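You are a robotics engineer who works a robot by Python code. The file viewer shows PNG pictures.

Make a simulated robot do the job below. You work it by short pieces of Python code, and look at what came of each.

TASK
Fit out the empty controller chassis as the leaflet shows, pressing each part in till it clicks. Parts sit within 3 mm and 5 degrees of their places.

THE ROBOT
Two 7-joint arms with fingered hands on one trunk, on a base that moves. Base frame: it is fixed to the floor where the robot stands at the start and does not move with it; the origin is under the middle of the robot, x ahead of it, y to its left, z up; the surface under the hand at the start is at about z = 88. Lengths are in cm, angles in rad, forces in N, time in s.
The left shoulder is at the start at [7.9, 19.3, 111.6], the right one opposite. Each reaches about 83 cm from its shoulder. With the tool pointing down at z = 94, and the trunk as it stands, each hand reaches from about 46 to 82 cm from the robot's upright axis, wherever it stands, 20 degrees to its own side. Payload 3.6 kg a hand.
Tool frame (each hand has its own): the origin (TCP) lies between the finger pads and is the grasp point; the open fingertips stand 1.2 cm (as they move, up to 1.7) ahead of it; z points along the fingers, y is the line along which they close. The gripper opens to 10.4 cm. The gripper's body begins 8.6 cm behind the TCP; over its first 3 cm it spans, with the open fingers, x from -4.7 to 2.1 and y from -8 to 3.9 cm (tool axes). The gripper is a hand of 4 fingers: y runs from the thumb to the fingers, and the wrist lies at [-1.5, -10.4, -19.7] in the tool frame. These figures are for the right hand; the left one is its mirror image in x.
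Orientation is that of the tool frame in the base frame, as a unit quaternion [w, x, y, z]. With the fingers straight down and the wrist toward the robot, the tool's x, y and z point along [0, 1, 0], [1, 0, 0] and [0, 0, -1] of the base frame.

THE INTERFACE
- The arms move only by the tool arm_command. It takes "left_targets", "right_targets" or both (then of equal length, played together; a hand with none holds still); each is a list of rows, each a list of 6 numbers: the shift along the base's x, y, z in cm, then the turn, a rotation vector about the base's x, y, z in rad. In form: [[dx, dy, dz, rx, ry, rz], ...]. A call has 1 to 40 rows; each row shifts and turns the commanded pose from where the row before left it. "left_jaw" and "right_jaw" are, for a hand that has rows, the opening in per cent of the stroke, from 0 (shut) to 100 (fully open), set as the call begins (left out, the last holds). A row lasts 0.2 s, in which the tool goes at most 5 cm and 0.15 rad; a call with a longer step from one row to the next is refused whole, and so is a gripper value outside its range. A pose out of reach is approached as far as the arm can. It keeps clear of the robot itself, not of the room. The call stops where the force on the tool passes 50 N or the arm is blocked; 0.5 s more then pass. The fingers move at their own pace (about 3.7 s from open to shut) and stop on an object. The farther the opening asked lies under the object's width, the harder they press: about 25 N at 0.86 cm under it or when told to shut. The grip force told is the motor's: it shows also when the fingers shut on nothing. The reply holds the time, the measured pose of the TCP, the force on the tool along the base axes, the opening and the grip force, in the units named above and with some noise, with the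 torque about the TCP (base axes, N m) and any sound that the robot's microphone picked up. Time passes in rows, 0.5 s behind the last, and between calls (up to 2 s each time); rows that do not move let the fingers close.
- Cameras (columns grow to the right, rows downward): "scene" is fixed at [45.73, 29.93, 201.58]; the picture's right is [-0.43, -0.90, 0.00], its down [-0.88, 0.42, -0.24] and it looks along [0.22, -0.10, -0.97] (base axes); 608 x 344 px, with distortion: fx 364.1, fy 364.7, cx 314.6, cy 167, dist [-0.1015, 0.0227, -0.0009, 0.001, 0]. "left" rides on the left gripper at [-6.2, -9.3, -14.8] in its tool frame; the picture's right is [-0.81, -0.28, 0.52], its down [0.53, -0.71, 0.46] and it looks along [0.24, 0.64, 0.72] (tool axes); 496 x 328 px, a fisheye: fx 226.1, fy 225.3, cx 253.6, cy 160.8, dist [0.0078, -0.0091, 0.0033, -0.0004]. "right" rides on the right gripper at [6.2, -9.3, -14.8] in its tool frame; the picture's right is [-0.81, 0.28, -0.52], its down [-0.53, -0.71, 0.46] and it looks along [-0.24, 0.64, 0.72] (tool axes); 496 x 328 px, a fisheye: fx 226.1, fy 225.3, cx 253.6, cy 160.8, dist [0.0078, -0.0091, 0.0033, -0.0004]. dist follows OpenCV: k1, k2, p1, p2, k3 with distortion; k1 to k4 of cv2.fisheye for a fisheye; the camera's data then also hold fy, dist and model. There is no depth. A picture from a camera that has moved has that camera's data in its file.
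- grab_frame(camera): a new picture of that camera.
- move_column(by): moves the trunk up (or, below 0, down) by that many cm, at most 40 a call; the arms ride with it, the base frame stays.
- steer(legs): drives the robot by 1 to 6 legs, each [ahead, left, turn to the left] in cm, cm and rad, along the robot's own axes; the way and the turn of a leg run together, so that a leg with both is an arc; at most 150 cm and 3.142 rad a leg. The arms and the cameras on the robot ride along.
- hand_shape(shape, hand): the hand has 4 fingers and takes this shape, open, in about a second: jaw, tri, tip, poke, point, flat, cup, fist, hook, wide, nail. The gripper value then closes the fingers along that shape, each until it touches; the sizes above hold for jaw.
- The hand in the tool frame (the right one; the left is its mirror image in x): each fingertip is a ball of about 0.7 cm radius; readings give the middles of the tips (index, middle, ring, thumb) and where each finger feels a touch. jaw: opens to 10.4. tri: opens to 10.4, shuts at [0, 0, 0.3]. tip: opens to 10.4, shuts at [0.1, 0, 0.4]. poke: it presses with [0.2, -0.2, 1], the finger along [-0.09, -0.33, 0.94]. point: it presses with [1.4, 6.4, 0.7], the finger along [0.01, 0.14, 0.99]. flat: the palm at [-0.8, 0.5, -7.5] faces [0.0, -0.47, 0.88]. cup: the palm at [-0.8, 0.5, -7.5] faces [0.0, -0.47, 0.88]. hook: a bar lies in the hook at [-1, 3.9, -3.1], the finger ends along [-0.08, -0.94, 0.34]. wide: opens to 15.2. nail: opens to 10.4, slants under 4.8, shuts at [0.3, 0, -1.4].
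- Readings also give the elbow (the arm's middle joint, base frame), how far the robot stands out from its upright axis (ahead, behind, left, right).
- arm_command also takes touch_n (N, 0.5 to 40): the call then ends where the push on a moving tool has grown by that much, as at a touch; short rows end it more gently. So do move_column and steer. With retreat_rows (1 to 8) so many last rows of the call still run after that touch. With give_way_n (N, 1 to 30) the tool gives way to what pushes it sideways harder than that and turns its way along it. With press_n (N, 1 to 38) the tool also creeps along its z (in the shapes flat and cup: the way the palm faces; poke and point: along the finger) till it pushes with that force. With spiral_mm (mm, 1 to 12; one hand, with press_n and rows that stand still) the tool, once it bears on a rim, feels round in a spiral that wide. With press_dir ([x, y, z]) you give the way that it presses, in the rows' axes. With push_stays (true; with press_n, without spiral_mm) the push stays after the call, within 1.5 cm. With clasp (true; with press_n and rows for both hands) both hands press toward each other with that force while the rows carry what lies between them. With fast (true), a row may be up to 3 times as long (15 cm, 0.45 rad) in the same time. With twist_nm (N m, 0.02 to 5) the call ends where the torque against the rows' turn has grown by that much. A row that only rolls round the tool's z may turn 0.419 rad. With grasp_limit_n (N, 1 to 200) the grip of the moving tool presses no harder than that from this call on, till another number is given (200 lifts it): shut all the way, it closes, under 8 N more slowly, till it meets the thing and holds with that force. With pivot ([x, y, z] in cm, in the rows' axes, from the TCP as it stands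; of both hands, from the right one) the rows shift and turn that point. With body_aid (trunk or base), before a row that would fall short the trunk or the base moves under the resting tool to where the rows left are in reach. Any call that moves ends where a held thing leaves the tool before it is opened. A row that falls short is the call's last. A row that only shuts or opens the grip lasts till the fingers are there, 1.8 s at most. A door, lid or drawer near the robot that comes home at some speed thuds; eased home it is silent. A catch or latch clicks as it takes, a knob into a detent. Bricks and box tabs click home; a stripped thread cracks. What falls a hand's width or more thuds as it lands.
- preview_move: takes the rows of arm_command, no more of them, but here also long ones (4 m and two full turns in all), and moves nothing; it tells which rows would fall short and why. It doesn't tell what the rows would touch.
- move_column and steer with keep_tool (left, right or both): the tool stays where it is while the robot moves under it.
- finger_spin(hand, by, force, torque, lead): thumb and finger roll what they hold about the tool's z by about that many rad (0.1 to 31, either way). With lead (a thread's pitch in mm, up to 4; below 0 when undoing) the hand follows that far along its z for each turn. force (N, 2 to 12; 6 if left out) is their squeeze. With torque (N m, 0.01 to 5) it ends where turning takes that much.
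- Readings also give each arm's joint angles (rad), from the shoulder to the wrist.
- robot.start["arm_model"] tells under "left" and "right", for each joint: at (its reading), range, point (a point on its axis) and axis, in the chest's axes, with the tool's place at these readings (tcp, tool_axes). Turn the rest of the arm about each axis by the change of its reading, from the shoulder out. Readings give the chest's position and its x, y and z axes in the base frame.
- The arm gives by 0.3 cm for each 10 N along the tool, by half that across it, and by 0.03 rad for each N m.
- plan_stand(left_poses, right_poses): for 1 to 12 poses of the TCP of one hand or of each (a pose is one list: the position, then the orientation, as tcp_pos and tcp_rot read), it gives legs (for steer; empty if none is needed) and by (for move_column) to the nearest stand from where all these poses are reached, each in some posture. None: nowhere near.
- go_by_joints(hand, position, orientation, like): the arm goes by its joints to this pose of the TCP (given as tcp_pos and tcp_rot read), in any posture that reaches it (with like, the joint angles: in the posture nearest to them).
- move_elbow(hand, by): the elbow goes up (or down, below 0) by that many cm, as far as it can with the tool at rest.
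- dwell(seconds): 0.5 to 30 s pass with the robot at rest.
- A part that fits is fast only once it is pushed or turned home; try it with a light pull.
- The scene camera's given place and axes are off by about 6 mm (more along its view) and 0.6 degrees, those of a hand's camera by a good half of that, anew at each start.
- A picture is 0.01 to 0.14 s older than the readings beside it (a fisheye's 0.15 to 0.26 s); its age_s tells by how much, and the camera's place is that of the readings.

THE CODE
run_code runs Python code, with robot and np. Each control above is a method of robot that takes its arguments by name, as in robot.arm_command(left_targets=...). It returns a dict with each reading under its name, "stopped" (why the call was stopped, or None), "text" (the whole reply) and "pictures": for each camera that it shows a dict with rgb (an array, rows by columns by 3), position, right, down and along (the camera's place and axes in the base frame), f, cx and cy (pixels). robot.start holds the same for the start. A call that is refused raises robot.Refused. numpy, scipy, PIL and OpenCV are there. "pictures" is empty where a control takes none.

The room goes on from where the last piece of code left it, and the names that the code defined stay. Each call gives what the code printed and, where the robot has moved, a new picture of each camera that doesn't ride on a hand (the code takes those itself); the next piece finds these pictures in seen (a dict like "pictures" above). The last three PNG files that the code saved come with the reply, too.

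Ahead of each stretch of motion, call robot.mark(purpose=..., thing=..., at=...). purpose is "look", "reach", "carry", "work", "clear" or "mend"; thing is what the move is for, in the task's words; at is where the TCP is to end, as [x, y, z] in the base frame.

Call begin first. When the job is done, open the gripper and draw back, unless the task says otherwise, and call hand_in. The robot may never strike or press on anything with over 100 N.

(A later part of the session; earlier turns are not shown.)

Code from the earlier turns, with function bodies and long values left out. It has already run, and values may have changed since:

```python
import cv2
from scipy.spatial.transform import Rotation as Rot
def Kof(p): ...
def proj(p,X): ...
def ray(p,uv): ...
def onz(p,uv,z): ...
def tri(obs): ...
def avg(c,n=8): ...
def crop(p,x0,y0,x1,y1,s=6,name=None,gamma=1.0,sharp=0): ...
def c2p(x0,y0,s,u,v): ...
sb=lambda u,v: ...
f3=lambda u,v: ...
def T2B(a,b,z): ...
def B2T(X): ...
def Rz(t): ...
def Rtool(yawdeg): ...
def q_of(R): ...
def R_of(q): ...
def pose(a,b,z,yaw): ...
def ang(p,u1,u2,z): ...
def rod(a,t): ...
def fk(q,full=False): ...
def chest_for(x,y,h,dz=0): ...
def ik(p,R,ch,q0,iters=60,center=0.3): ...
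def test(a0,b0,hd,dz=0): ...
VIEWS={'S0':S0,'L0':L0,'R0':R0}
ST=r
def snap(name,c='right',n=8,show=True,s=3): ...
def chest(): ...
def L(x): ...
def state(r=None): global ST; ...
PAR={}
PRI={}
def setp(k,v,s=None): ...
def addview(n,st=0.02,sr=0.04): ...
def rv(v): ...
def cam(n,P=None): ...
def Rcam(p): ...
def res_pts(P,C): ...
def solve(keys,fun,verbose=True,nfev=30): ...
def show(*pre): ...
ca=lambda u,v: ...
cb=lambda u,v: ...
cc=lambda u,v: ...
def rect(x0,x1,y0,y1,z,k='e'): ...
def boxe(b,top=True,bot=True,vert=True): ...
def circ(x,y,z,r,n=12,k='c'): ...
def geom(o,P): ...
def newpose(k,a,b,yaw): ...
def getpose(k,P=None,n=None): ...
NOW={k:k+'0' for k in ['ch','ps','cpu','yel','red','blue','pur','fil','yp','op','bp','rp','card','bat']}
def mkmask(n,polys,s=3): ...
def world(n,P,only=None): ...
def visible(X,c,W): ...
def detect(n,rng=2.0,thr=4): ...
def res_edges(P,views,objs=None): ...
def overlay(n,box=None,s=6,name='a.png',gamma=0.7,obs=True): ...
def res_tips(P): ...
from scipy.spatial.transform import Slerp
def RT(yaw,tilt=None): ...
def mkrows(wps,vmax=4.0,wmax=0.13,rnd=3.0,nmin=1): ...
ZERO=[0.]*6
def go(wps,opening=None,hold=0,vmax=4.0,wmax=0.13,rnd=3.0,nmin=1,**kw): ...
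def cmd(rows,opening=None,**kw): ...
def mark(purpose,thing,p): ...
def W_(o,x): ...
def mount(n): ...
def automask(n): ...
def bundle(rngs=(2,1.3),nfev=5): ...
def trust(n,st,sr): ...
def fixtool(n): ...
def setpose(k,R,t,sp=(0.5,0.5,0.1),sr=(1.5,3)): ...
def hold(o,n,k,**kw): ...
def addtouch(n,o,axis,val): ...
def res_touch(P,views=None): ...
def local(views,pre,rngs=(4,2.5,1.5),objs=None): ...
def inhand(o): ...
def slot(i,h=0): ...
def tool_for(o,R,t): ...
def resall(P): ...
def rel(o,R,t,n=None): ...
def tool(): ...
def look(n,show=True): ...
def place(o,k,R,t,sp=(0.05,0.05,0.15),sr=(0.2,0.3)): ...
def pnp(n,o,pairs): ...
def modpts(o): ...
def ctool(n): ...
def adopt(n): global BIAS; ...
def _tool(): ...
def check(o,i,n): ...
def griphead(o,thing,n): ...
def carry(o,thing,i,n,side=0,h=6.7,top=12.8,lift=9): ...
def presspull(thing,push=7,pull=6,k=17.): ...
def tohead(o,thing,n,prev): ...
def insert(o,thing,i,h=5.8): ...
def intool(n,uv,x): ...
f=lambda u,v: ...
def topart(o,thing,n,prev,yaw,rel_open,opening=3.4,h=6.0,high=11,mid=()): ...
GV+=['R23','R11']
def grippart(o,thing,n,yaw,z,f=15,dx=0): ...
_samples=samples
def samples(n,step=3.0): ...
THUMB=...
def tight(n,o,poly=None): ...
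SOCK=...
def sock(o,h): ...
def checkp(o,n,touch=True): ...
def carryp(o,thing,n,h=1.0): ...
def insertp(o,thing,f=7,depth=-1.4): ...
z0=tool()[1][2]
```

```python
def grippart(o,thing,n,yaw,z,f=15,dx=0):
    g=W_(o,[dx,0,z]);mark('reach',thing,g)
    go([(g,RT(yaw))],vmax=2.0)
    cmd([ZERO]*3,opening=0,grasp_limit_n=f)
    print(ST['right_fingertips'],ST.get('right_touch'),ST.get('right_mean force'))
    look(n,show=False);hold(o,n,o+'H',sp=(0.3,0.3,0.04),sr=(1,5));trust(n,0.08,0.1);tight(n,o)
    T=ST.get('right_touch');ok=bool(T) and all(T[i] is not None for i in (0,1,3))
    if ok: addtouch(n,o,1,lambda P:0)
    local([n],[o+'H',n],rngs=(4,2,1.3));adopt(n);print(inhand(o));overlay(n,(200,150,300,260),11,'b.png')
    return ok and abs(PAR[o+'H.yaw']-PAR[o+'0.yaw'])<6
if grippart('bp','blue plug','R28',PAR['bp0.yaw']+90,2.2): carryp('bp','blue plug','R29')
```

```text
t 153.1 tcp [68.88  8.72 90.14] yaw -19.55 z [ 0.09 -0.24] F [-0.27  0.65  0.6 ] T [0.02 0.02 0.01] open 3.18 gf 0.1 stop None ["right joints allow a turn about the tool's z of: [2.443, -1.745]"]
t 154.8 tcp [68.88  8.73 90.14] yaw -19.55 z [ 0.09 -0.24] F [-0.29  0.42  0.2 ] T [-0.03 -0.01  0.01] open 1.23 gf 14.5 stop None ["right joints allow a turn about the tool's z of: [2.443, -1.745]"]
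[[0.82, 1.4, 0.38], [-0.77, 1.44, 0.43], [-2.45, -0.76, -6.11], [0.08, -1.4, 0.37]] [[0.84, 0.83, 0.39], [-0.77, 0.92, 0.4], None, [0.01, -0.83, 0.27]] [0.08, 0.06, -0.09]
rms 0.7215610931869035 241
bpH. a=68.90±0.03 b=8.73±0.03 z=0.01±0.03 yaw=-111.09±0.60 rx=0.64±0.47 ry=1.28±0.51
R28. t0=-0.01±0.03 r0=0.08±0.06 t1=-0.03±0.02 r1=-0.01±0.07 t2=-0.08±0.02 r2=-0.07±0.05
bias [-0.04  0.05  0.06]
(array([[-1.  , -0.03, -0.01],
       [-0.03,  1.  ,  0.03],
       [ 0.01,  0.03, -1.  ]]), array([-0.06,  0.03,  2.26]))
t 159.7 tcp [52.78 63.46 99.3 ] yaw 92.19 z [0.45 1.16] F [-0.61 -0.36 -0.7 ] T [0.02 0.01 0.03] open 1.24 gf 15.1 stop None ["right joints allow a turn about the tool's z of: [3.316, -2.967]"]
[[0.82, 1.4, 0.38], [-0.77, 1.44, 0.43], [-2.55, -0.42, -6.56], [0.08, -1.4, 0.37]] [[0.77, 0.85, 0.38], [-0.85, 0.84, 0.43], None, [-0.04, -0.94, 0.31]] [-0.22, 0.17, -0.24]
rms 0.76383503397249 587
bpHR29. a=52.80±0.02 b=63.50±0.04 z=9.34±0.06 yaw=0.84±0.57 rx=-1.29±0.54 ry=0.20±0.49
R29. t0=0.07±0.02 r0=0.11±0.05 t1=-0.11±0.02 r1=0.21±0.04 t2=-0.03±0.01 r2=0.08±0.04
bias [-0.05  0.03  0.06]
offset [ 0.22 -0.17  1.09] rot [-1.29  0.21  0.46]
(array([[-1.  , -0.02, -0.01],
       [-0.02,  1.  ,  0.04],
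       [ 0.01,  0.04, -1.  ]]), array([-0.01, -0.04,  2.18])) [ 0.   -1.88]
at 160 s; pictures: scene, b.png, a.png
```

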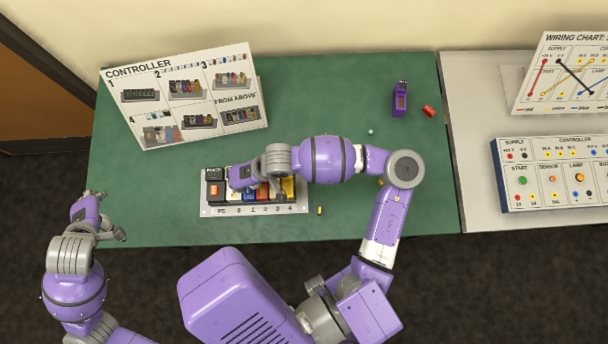

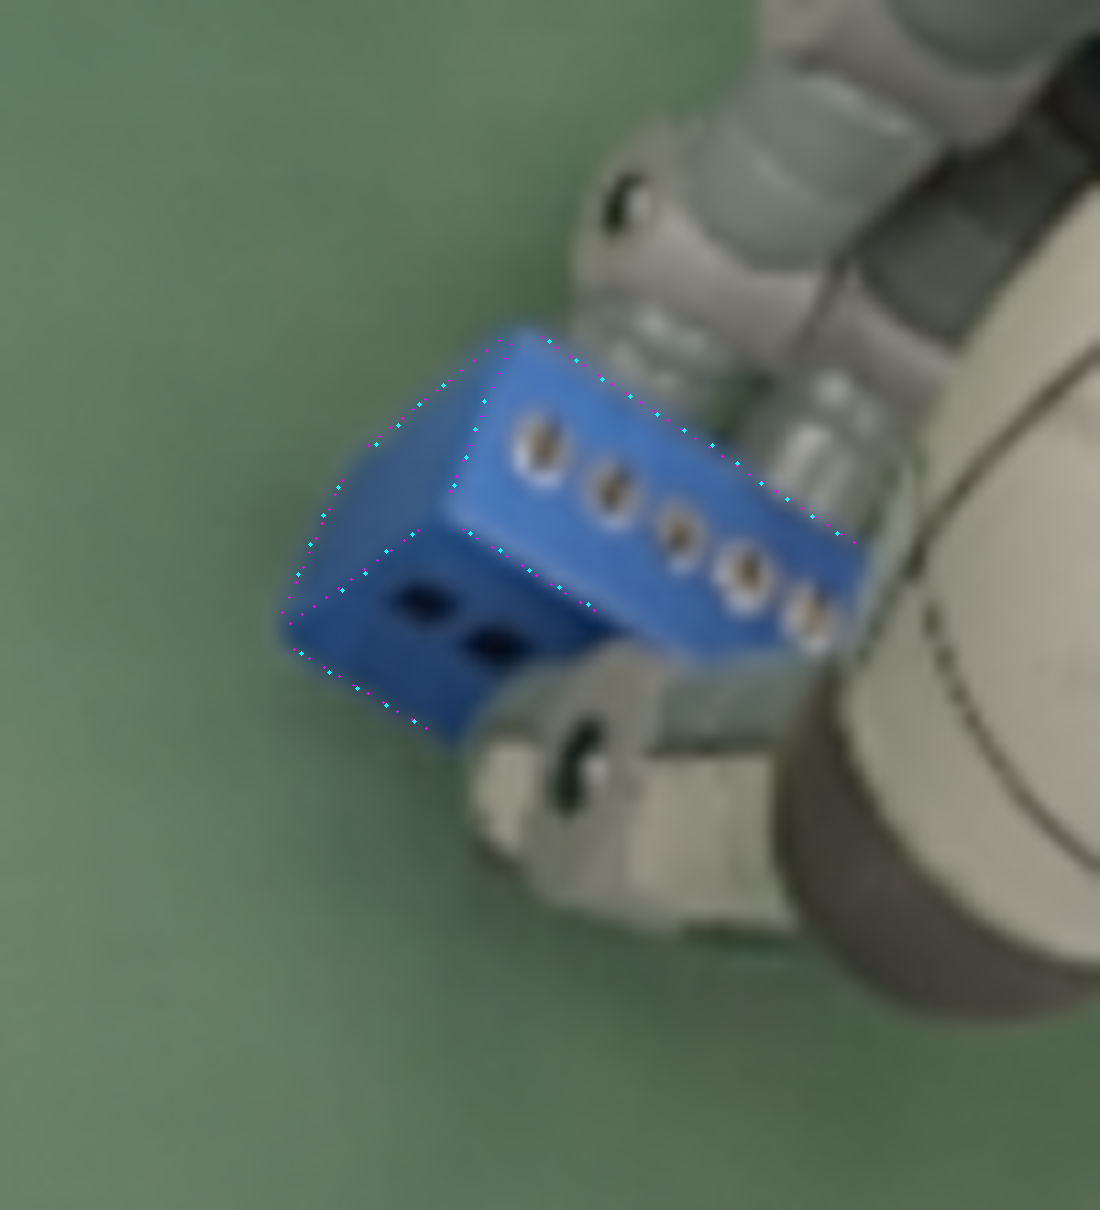

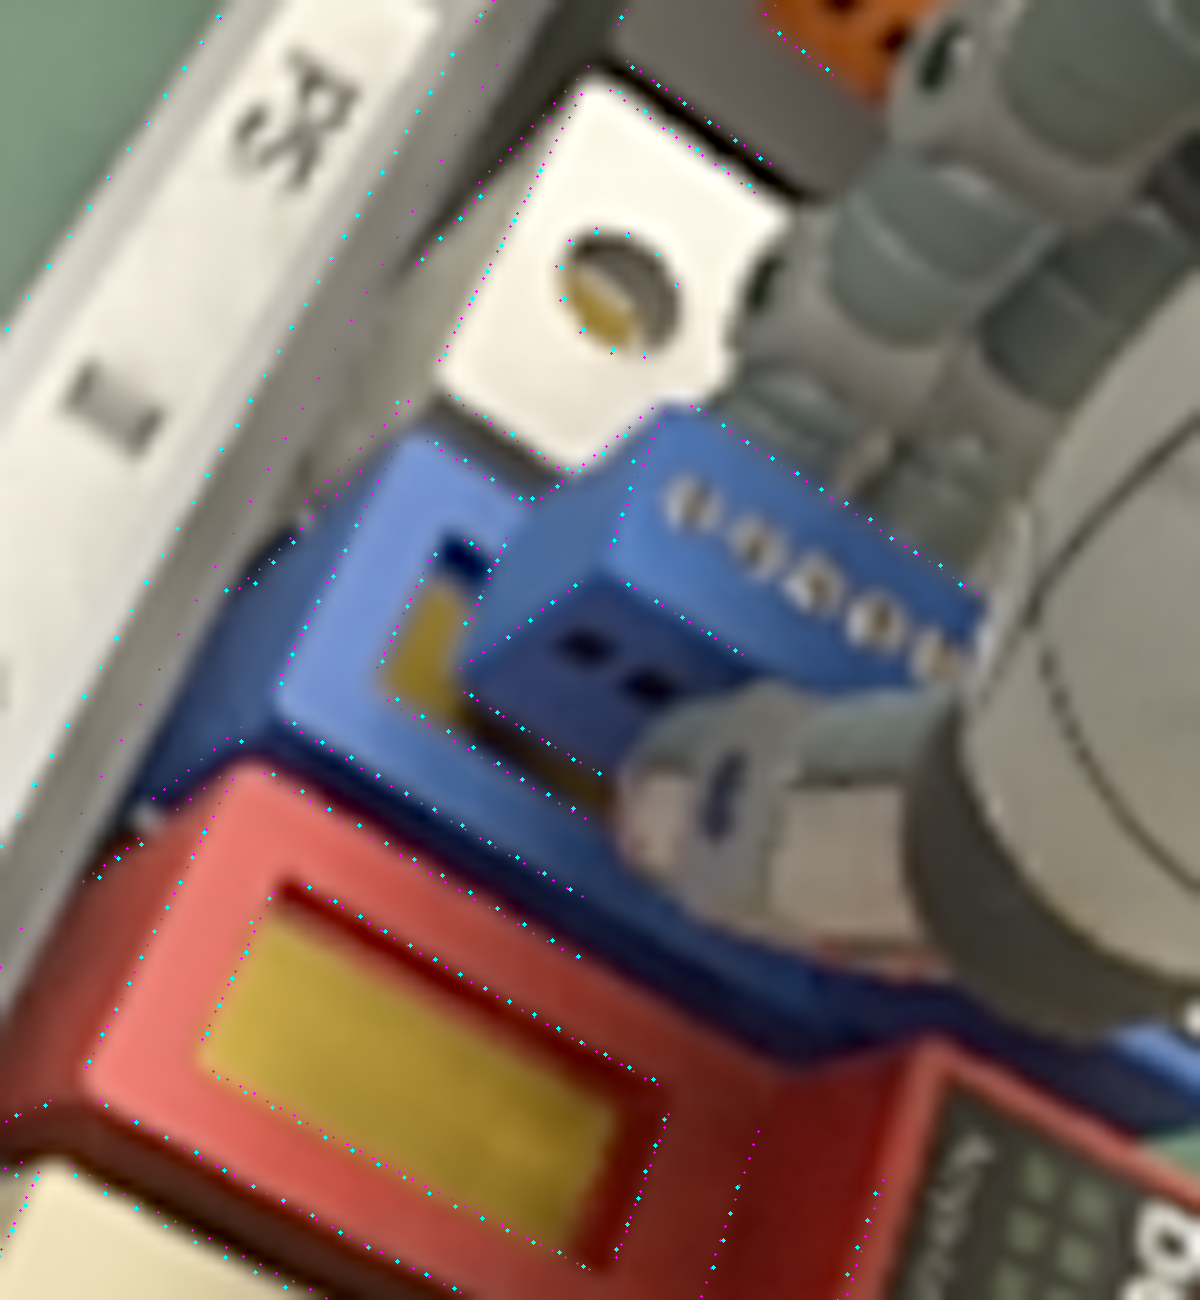

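```python
for k in ['ps1','cpu1','blue1','red1','fil1','yel1']:
    PRI[k+'.z']=(1.65,0.02);PRI[k+'.rx']=(0,0.05);PRI[k+'.ry']=(0,0.05)
PRI['bpHR29.z']=(PRI['bpHR29.z'][0],0.03)
GV+=['R29','R25','R27'];GV.remove('R8');GV.remove('R17');bundle((1.3,));show('D.s','D.p','D.H','ps1.','cpu1.','blue1.','red1.','yel1.','rp0.');adopt('R29');rel('bp',*sock('bp',0));print(inhand('bp'))
def insertp(o,thing,f=7,depth=-1.4,gain=0.85):
    p0=tool()[1];p1,Rg=tool_for(o,*sock(o,0.5));p2,_=tool_for(o,*sock(o,depth))
    d=(1-gain)*(p0-p1)*[1,1,0];p1=p1+d;p2=p2+d
    mark('carry',thing,p2)
    go([(p1,Rg),(p2,Rg)],vmax=0.25,wmax=0.02,rnd=0.1,touch_n=f)
    rel(o,*sock(o,0));print(ST['right_fingertips'],ST.get('right_touch'))
    return 'snap' in ST['text'] or 'click' in ST['text']
ok=insertp('bp','blue plug')
look('R30',show=False);tight('R30','bp');overlay('R30',(180,140,300,270),10,'a.png')
```

```text
rms 0.5370716689101293 10284
D.s x=-1.98±0.01 Lio=4.04±0.01 Wio=1.83±0.01 xps=-1.97±0.01 Lps=2.83±0.01 Wps=1.86±0.01
D.p L=3.93±0.02 W=1.76±0.01 H=2.65±0.02 lx0=-8.46±0.01 lx1=6.97±0.02 lY=16.96±0.01 lH=0.47±0.02
D.H =6.48±0.01 H=8.78±0.01
ps1. a=54.56±0.02 b=73.60±0.02 z=1.61±0.01 yaw=0.42±0.07 rx=-0.01±0.05 ry=-0.02±0.04
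cpu1. a=54.57±0.02 b=68.10±0.02 z=1.67±0.01 yaw=-0.07±0.07 rx=-0.00±0.05 ry=-0.09±0.04
blue1. a=54.58±0.02 b=63.68±0.02 z=1.71±0.01 yaw=0.37±0.09 rx=0.00±0.05 ry=-0.03±0.05
red1. a=54.62±0.02 b=59.93±0.02 z=1.65±0.02 yaw=-0.08±0.09 rx=0.01±0.05 ry=-0.04±0.05
yel1. a=54.64±0.02 b=52.38±0.02 z=1.65±0.02 yaw=0.20±0.20 rx=-0.01±0.05 ry=-0.00±0.05
rp0. a=78.04±0.05 b=5.30±0.04 yaw=-135.03±1.28
bias [-0.03  0.01  0.02]
offset [ 0.23 -0.14  1.04] rot [-1.16  0.32  0.56]
(array([[-1.  , -0.02, -0.01],
       [-0.02,  1.  ,  0.04],
       [ 0.01,  0.04, -1.  ]]), array([-0.03, -0.  ,  2.24]))
t 162.7 tcp [52.56 63.7  97.57] yaw 91.62 z [0.83 2.64] F [2.27 1.82 1.  ] T [-0.01 -0.04  0.02] open 1.3 gf 15.3 stop stopped in row 12 (right hand): the force on the tool changed by as much as was asked; the commanded pose now lies on the row's line, as far along as the tool got ["right joints allow a turn about the tool's z of: [2.793, -2.967]", 'heard: snap', "stopped in row 12 (right hand): the force on the tool changed by as much as was asked; the commanded pose now lies on the row's line, as far along as the tool got"]
offset [ 0.    0.14 -0.72] rot [ 0.25 -0.17 -0.03]
[[0.88, 1.36, 0.41], [-0.93, 1.4, 0.37], [-2.55, -0.42, -6.56], [0.02, -1.4, 0.31]] [[0.93, 0.96, 0.44], [-1.04, 0.89, 0.46], None, [-0.01, -0.92, 0.37]]
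at 163 s; pictures: scene, a.png
```

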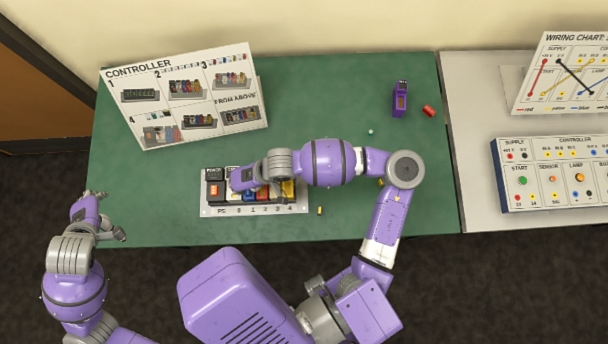

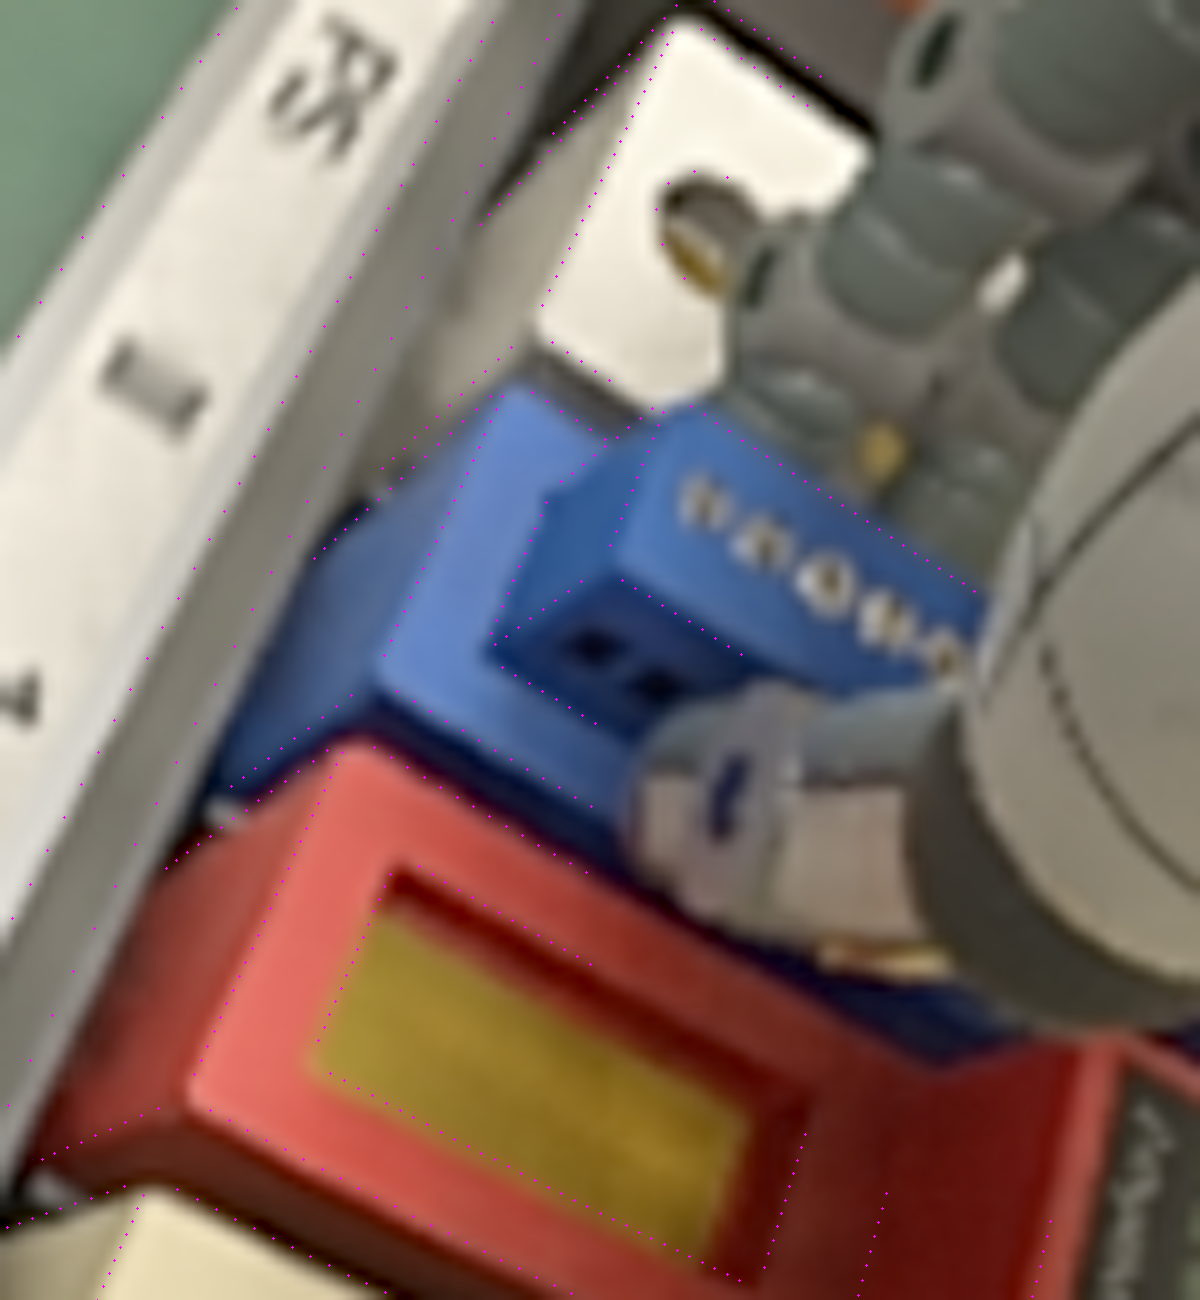

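```python
z0=tool()[1][2];presspull('blue plug',push=6,pull=2.5);rel('bp',*sock('bp',0))
assert ST['right_mean force'][2]<-1.2 and tool()[1][2]-z0<0.25
place('bp','bp1',*sock('bp',-0.68),sr=(0.3,1))
def topart(o,thing,n,prev,yaw,rel_open,opening=3.4,h=6.0,high=11,mid=(),split=False):
    p0=tool()[1]
    mark('clear',prev,p0+[0,0,4])
    cmd([ZERO],opening=rel_open);print(ST['right_fingertips'],ST.get('right_touch'))
    g=W_(o,[0,0,h])
    wps=[*mid,(W_(o,[0,0,high]),RT(yaw)),(g,None)]
    if split: cmd([[0,0,0.8,0,0,0],[0,0,1.4,0,0,0]])
    mark('reach',thing,g)
    go([(p0+[0,0,5],None)]+wps,rnd=2.0,hold=3,opening=opening)
    print(ST['right_fingertips'])
    look(n,show=False);trust(n,0.1,0.1);local([n],[n,NOW[o]],rngs=(3,2,1.3));adopt(n);overlay(n,None,3,'b.png')
topart('rp','red plug','R31','blue plug',PAR['rp0.yaw']+90,2.6,high=12)
```

```text
t 164.5 tcp [52.55 63.69 97.61] yaw 91.62 z [0.83 2.64] F [ 1.67  4.28 -2.2 ] T [ 0.    0.   -0.02] open 1.3 gf 15.9 stop None ["right joints allow a turn about the tool's z of: [2.793, -2.967]"]
mean [3.57, 2.64, -3.07] [[0.96, 0.97, 0.44], [-1.03, 0.95, 0.36], None, [0.0, -0.77, 0.32]]
offset [-0.    0.13 -0.68] rot [ 0.25 -0.17 -0.03]
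t 166.8 tcp [52.57 63.71 97.6 ] yaw 91.62 z [0.83 2.64] F [ 0.98 -0.02  0.3 ] T [-0.03 -0.    0.02] open 2.64 gf 0.0 stop None ["right joints allow a turn about the tool's z of: [2.793, -2.967]"]
[[0.87, 1.99, 0.38], [-0.91, 2.04, 0.44], [-2.47, -0.74, -5.59], [-0.04, -2.07, 0.27]] [None, None, None, [0.34, -2.41, 1.2]]
t 172.3 tcp [78.03  5.32 93.92] yaw -45.05 z [0.06 0.32] F [ 0.67 -0.04  0.6 ] T [-0.02  0.01 -0.03] open 3.33 gf 0.0 stop None ["right joints allow a turn about the tool's z of: [1.047, -1.222]"]
[[0.92, 2.37, 0.42], [-0.89, 2.37, 0.38], [-2.59, -0.63, -5.48], [0.01, -2.54, 0.24]]
rms 0.6223186339585756 275
R31. t0=-0.16±0.02 r0=0.26±0.07 t1=-0.08±0.02 r1=0.00±0.09 t2=0.07±0.02 r2=-0.02±0.06
rp0. a=78.06±0.02 b=5.36±0.02 yaw=-135.87±0.59
bias [ 0.07  0.09 -0.13]
at 172 s; pictures: scene, b.png
```

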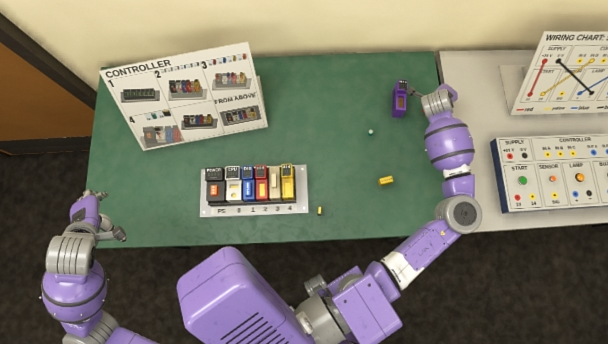

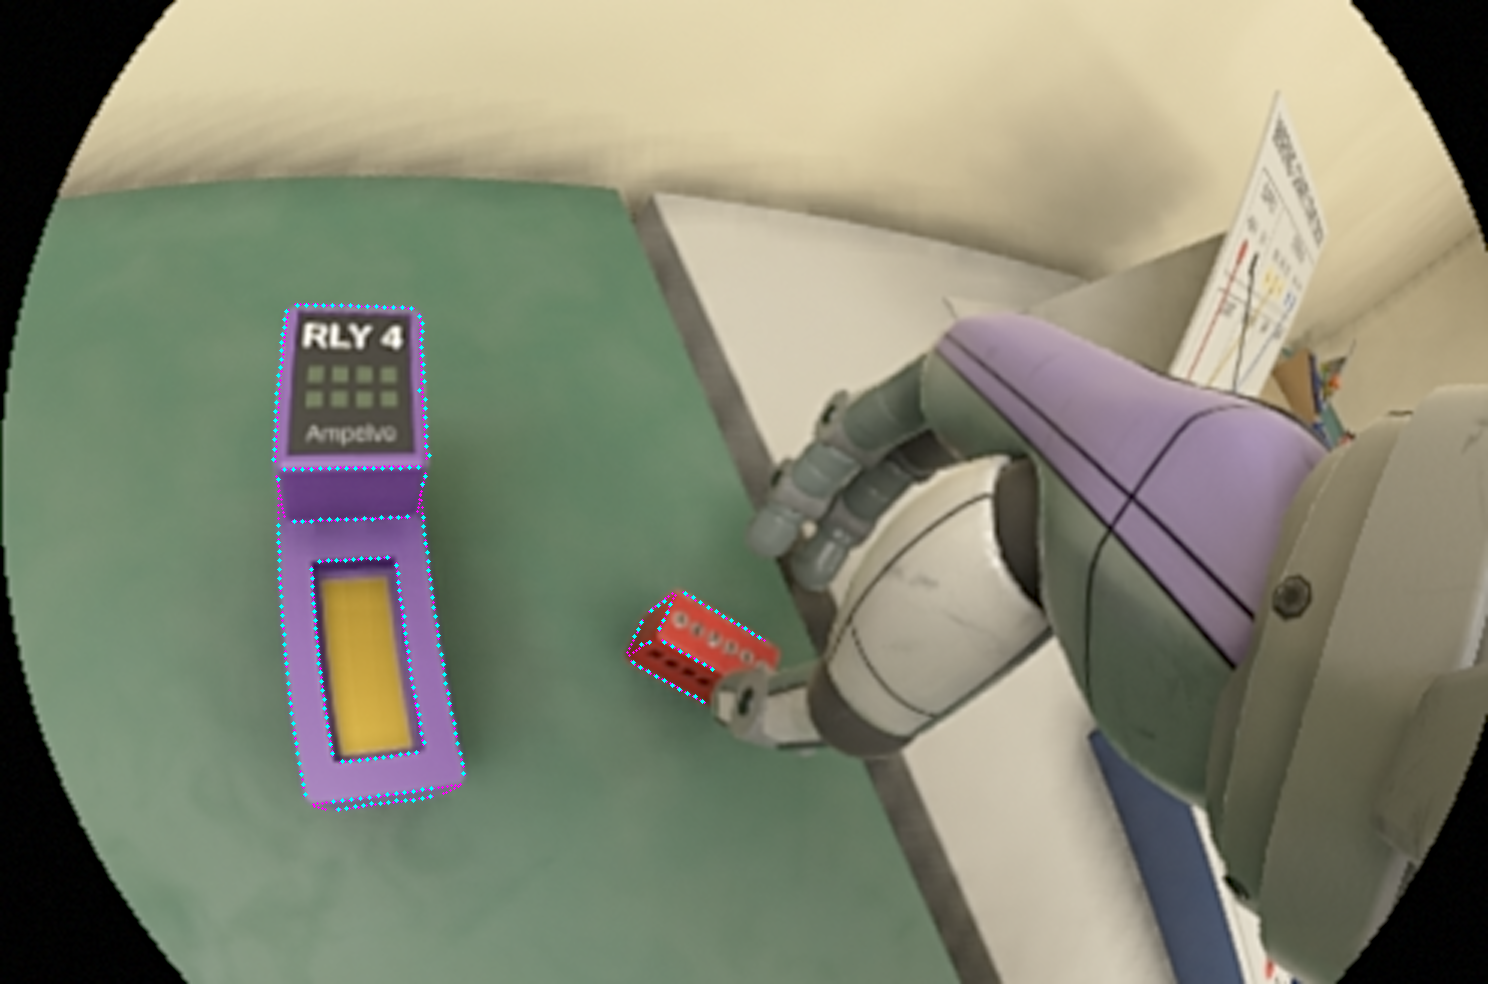

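```python
def grippart(o,thing,n,yaw,z,f=15,dx=0):
    g=W_(o,[dx,0,z]);mark('reach',thing,g)
    go([(g,RT(yaw))],vmax=2.0)
    cmd([ZERO]*3,opening=0,grasp_limit_n=f)
    print(ST['right_fingertips'],ST.get('right_touch'),ST.get('right_mean force'))
    look(n,show=False);hold(o,n,o+'H',sp=(0.3,0.3,0.04),sr=(0.3,5));trust(n,0.08,0.1);tight(n,o)
    T=ST.get('right_touch');ok=bool(T) and all(T[i] is not None for i in (0,1,3))
    if ok: addtouch(n,o,1,lambda P:0)
    local([n],[o+'H',n],rngs=(4,2,1.3));adopt(n);print(inhand(o));overlay(n,(200,150,300,260),11,'b.png')
    return ok and abs(PAR[o+'H.yaw']-PAR[o+'0.yaw'])<6
def checkp(o,n,touch=True,sr=(0.4,3),poly=None):
    print(ST['right_fingertips'],ST.get('right_touch'),ST.get('right_mean force'))
    look(n,show=False);hold(o,n,o+'H'+n,sp=(0.2,0.2,0.04),sr=sr);tight(n,o,poly)
    if touch: addtouch(n,o,1,lambda P:0)
    trust(n,0.1,0.12);local([n],[o+'H'+n,n],rngs=(3,2,1.3));adopt(n);rel(o,*sock(o,0));print(inhand(o),res_touch(PAR,[n]))
    overlay(n,(180,140,300,270),10,'a.png')
def carryp(o,thing,n,h=1.0,lift=7,**kw):
    p0=tool()[1];pT,Rg=tool_for(o,*sock(o,h));pU=pT+[0,0,4.6-h];p1=p0+[0,0,lift]
    pm=p1*0.6+pU*0.4;pm[2]=pU[2]+0.5
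    Rm=Slerp([0,1],Rot.from_matrix([tool()[0],Rg]))(0.45).as_matrix()
    wps=[(p1,None),(pm,Rm),(pU,Rg),(pT,Rg)]
    tx=robot.preview_move(right_targets=mkrows(wps,rnd=1.5))['text'];assert tx.startswith('every row is in reach'),tx
    mark('carry',thing,pT)
    go(wps,hold=3,rnd=1.5)
    checkp(o,n,**kw)
if grippart('rp','red plug','R32',PAR['rp0.yaw']+90,2.3,dx=-0.45): carryp('rp','red plug','R33',lift=9.5)
```

```text
t 173.8 tcp [78.21  5.68 90.45] yaw -45.52 z [-0.13 -0.22] F [0.67 0.72 0.4 ] T [ 0.   -0.03 -0.03] open 3.33 gf 0.1 stop None ["right joints allow a turn about the tool's z of: [1.047, -1.222]"]
t 175.7 tcp [78.22  5.67 90.43] yaw -45.52 z [ 0.03 -0.25] F [-0.3   0.96 -0.2 ] T [-0.05 -0.03  0.01] open 1.23 gf 15.0 stop None ["right joints allow a turn about the tool's z of: [1.047, -1.222]"]
[[0.84, 1.35, 0.43], [-0.95, 1.2, 0.43], [-2.46, -0.76, -6.32], [0.11, -1.53, 0.28]] [[0.93, 0.94, 0.36], [-0.94, 0.76, 0.46], None, [-0.03, -1.01, 0.3]] [-0.05, -0.17, 0.19]
rms 0.9793305821889411 296
rpH. a=77.87±0.02 b=5.41±0.03 z=-0.03±0.04 yaw=-140.26±0.72 rx=0.27±0.27 ry=-0.11±0.27
R32. t0=-0.07±0.02 r0=0.27±0.06 t1=-0.05±0.01 r1=0.08±0.09 t2=-0.08±0.01 r2=-0.35±0.05
bias [-0.01  0.15 -0.01]
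(array([[-1.  , -0.08, -0.  ],
       [-0.08,  1.  ,  0.  ],
       [ 0.  ,  0.  , -1.  ]]), array([-0.44, -0.09,  2.58]))
t 181.5 tcp [52.19 59.72 99.55] yaw 94.16 z [0.53 0.24] F [ 0.48 -0.88 -0.3 ] T [ 0.    0.02 -0.02] open 1.11 gf 15.2 stop None ["right joints allow a turn about the tool's z of: [3.316, -2.967]"]
[[0.97, 1.31, 0.46], [-0.82, 1.14, 0.37], [-2.44, -0.41, -6.58], [0.04, -1.52, 0.29]] [[0.92, 0.81, 0.43], [-0.84, 0.72, 0.44], None, [-0.09, -0.94, 0.31]] [0.0, -0.17, -0.34]
rms 0.6594229990946071 528
rpHR33. a=52.62±0.02 b=59.64±0.03 z=9.00±0.03 yaw=1.09±0.66 rx=-0.24±0.38 ry=0.13±0.32
R33. t0=0.00±0.02 r0=0.01±0.04 t1=-0.07±0.02 r1=0.11±0.04 t2=0.01±0.01 r2=-0.06±0.04
bias [-0.07  0.04  0.  ]
offset [-0.01 -0.29  0.87] rot [-0.24  0.13  1.16]
(array([[-1.  , -0.05, -0.01],
       [-0.05,  1.  ,  0.01],
       [ 0.01,  0.01, -1.  ]]), array([-0.41, -0.14,  2.57])) [0.   0.41]
at 181 s; pictures: scene, b.png, a.png
```

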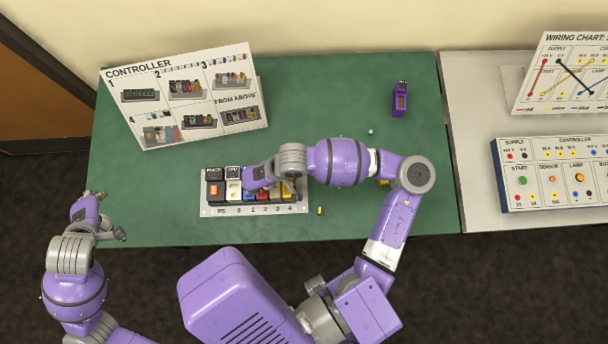

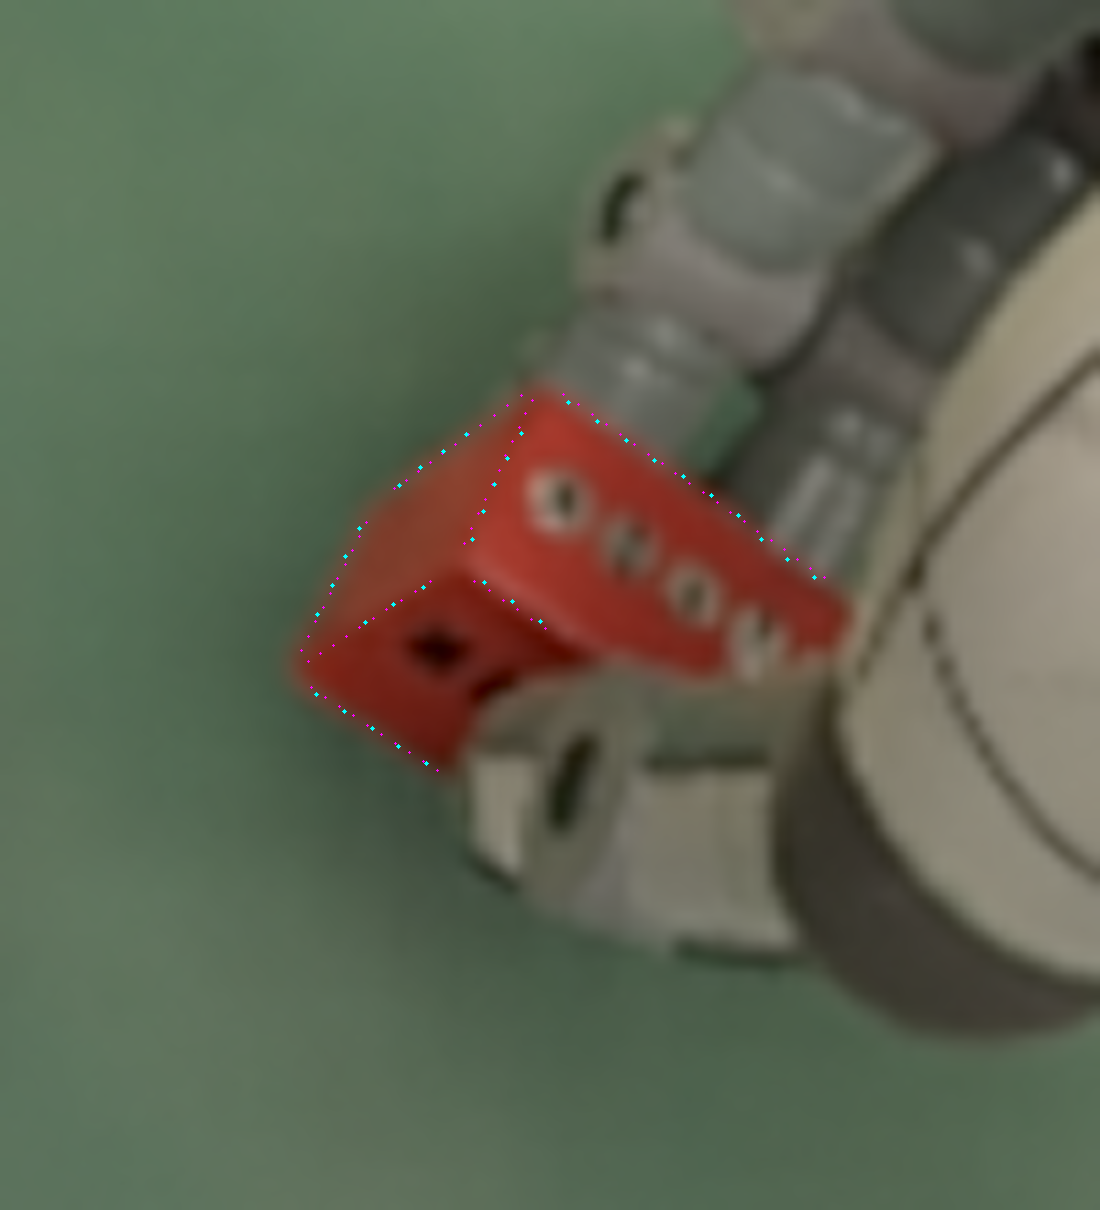

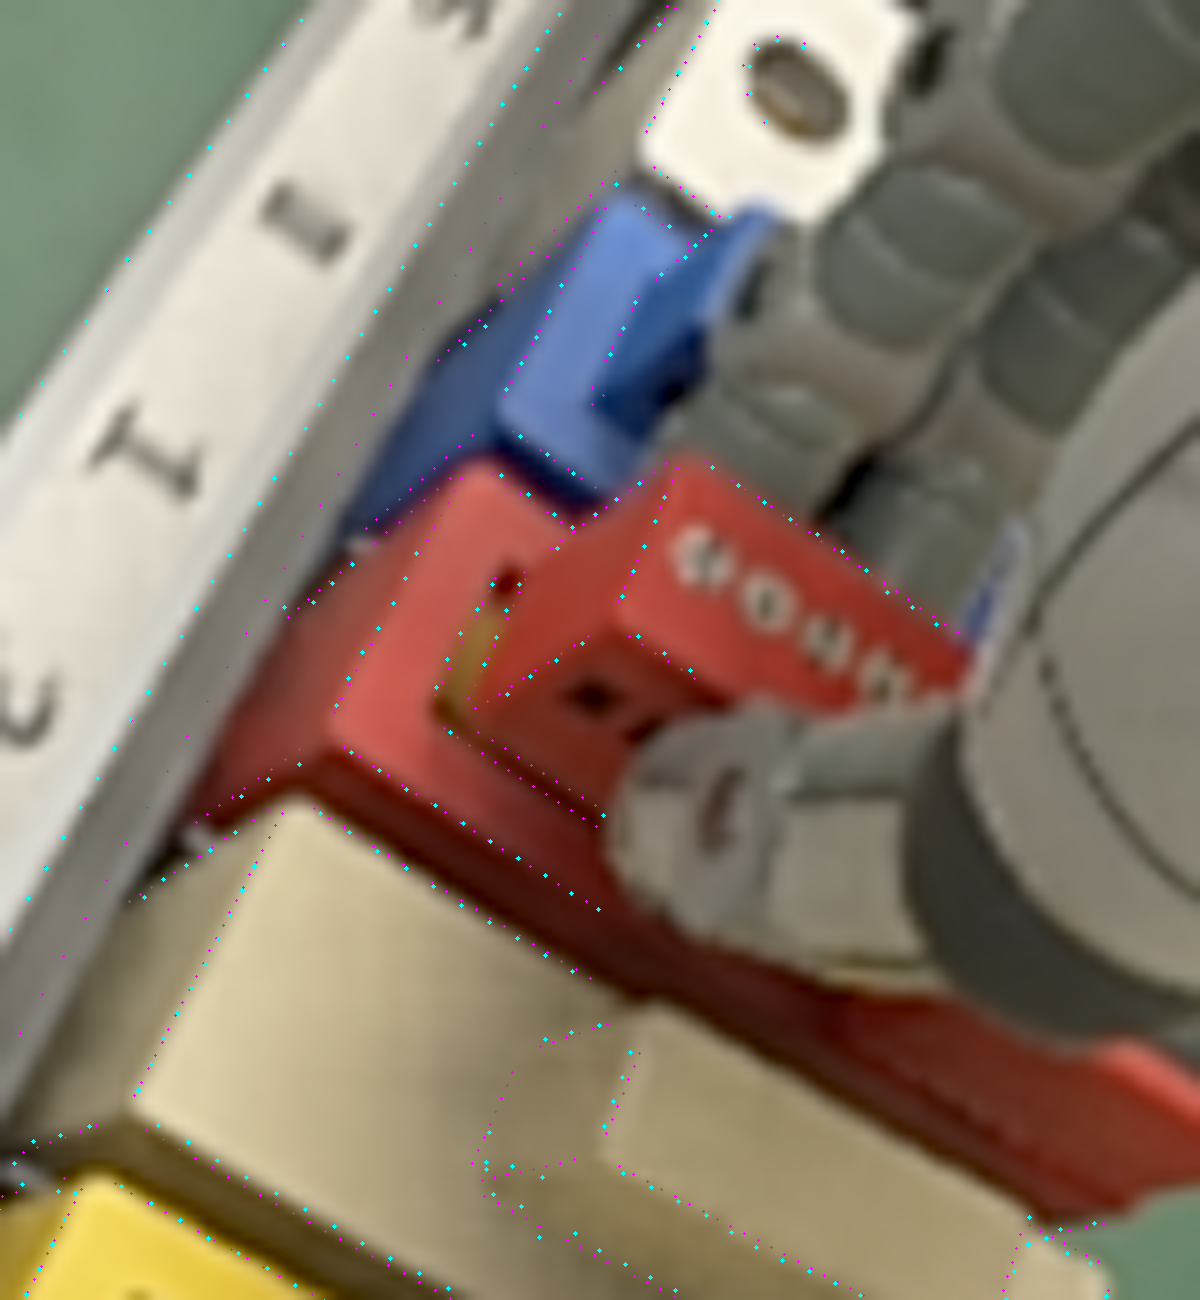

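```python
ok=insertp('rp','red plug')
look('R34',show=False);tight('R34','rp');overlay('R34',(180,140,300,270),10,'a.png')
```

```text
t 183.7 tcp [52.18 60.31 98.55] yaw 93.34 z [0.79 0.65] F [0.28 0.12 1.3 ] T [ 0.06 -0.04 -0.03] open 1.12 gf 15.0 stop stopped in row 9 (right hand): the force on the tool changed by as much as was asked; the commanded pose now lies on the row's line, as far along as the tool got ["right joints allow a turn about the tool's z of: [3.316, -2.967]", "stopped in row 9 (right hand): the force on the tool changed by as much as was asked; the commanded pose now lies on the row's line, as far along as the tool got"]
offset [-0.07  0.34 -0.02] rot [ 0.32 -0.37  0.42]
[[0.97, 1.31, 0.46], [-0.82, 1.14, 0.37], [-2.44, -0.41, -6.58], [0.02, -1.55, 0.36]] [[0.86, 0.83, 0.51], [-0.74, 0.81, 0.37], None, [0.05, -0.96, 0.37]]
at 184 s; pictures: scene, a.png
```

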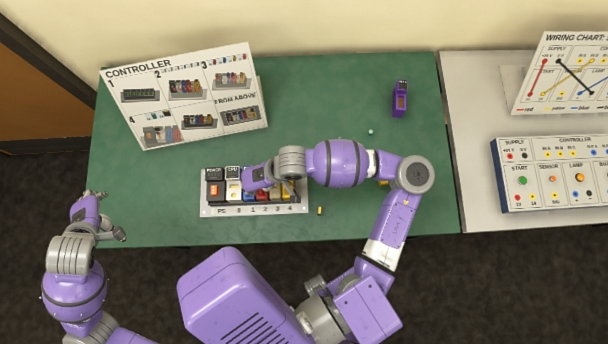

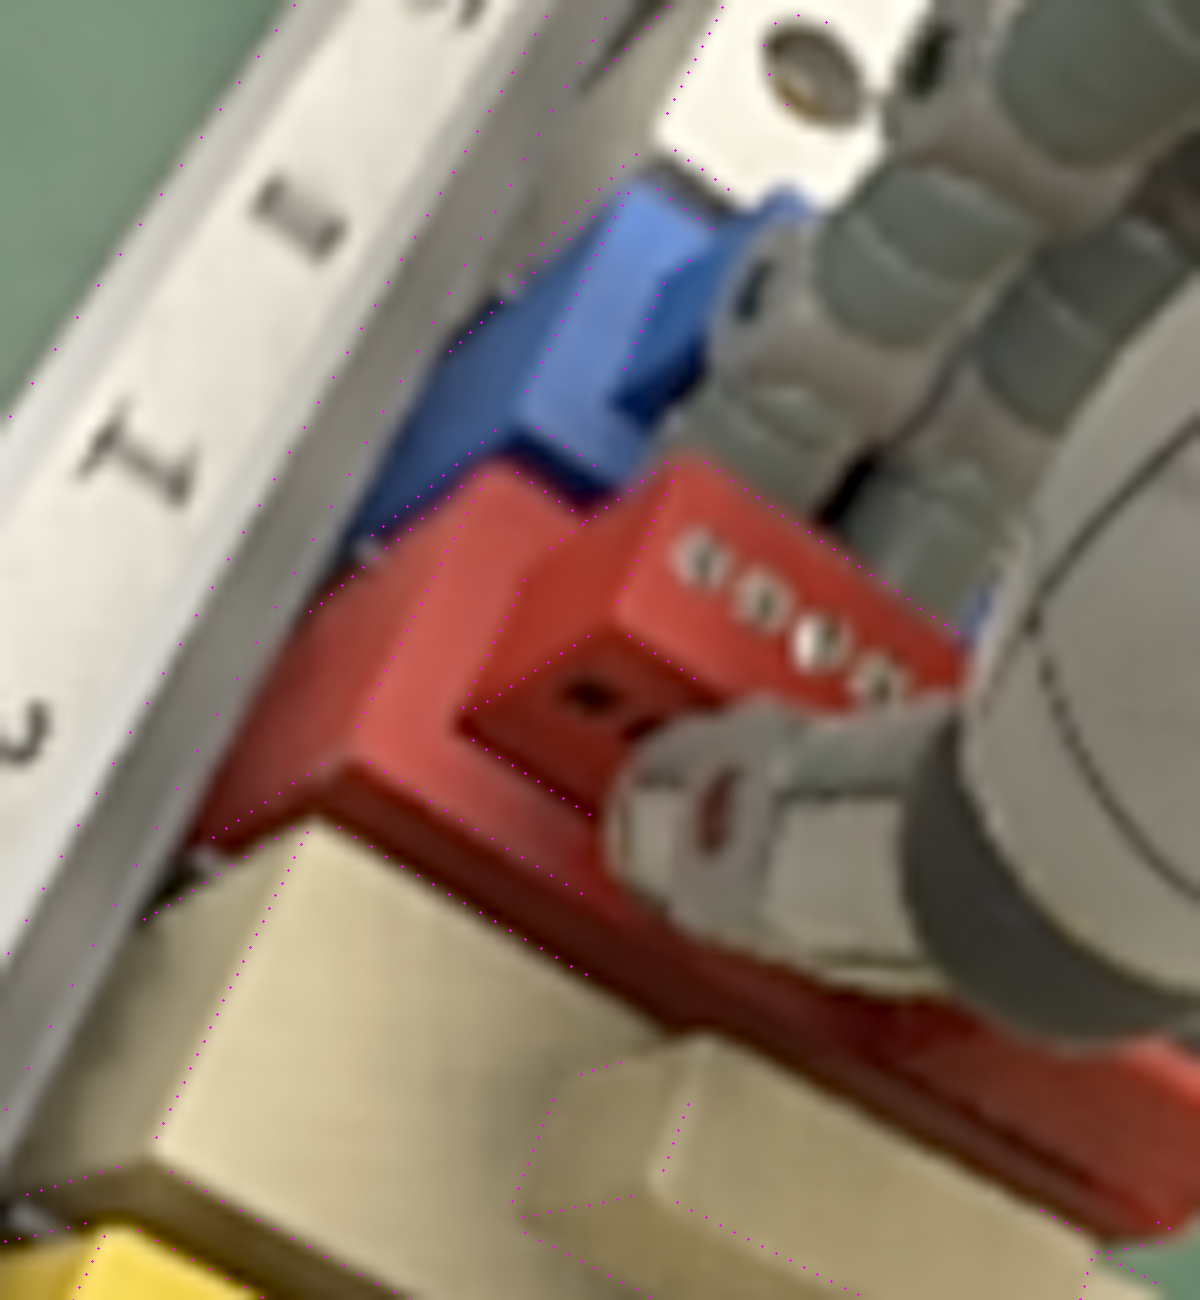

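```python
trust('R34',0.1,0.12);local(['R34'],['R34'],rngs=(2,1.3),objs=[o for o in NOW if o!='rp']);adopt('R34');rel('rp',*sock('rp',0))
pT,Rg=tool_for('rp',*sock('rp',0));d=(pT-tool()[1])*[1,1,0];print(d)
mark('work','red plug',pT-[0,0,0.7])
cmd([[*(d/3),0,0,0]]*3+[ZERO]*2,press_n=2.5,press_dir=[0,0,-1]);rel('rp',*sock('rp',0))
```

```text
rms 0.7115193085803695 506
R34. t0=0.06±0.02 r0=-0.00±0.04 t1=-0.02±0.02 r1=0.04±0.04 t2=0.01±0.01 r2=-0.14±0.04
bias [0.02 0.04 0.02]
offset [-0.    0.16 -0.06] rot [ 0.38 -0.15  0.23]
[ 0.01 -0.14  0.  ]
t 184.8 tcp [52.13 60.04 98.51] yaw 93.34 z [0.79 0.65] F [-0.09  0.72  3.5 ] T [ 0.07 -0.05 -0.01] open 1.12 gf 15.0 stop None ["right joints allow a turn about the tool's z of: [2.793, -2.967]"]
offset [-0.04  0.05 -0.04] rot [ 0.32 -0.37  0.42]
at 185 s; pictures: scene
```

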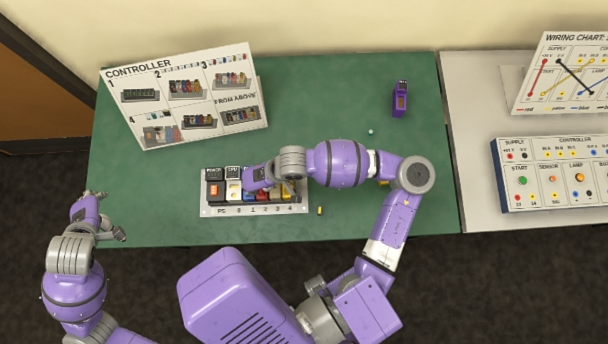

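```python
cmd([ZERO]*2,press_n=10,spiral_mm=3,press_dir=[0,0,-1]);rel('rp',*sock('rp',0));print(ST['right_fingertips'],ST.get('right_touch'))
look('R35',show=False);tight('R35','rp');overlay('R35',(180,140,300,270),10,'a.png')
```

```text
t 201.8 tcp [52.22 60.02 98.46] yaw 93.34 z [0.79 0.65] F [0.23 0.75 0.9 ] T [0.04 0.02 0.05] open 1.2 gf 14.8 stop None ["right joints allow a turn about the tool's z of: [3.316, -2.967]", 'the right tool went since the first touch: [0.1, -0.08, 0.03]']
offset [ 0.06  0.04 -0.09] rot [ 0.32 -0.37  0.42]
[[0.85, 1.17, 0.28], [-0.81, 1.15, 0.43], [-2.44, -0.41, -6.58], [0.07, -1.58, 0.31]] [[1.07, 0.73, 0.29], [-0.71, 0.68, 0.38], None, [0.07, -1.08, 0.22]]
at 202 s; pictures: scene, a.png
```

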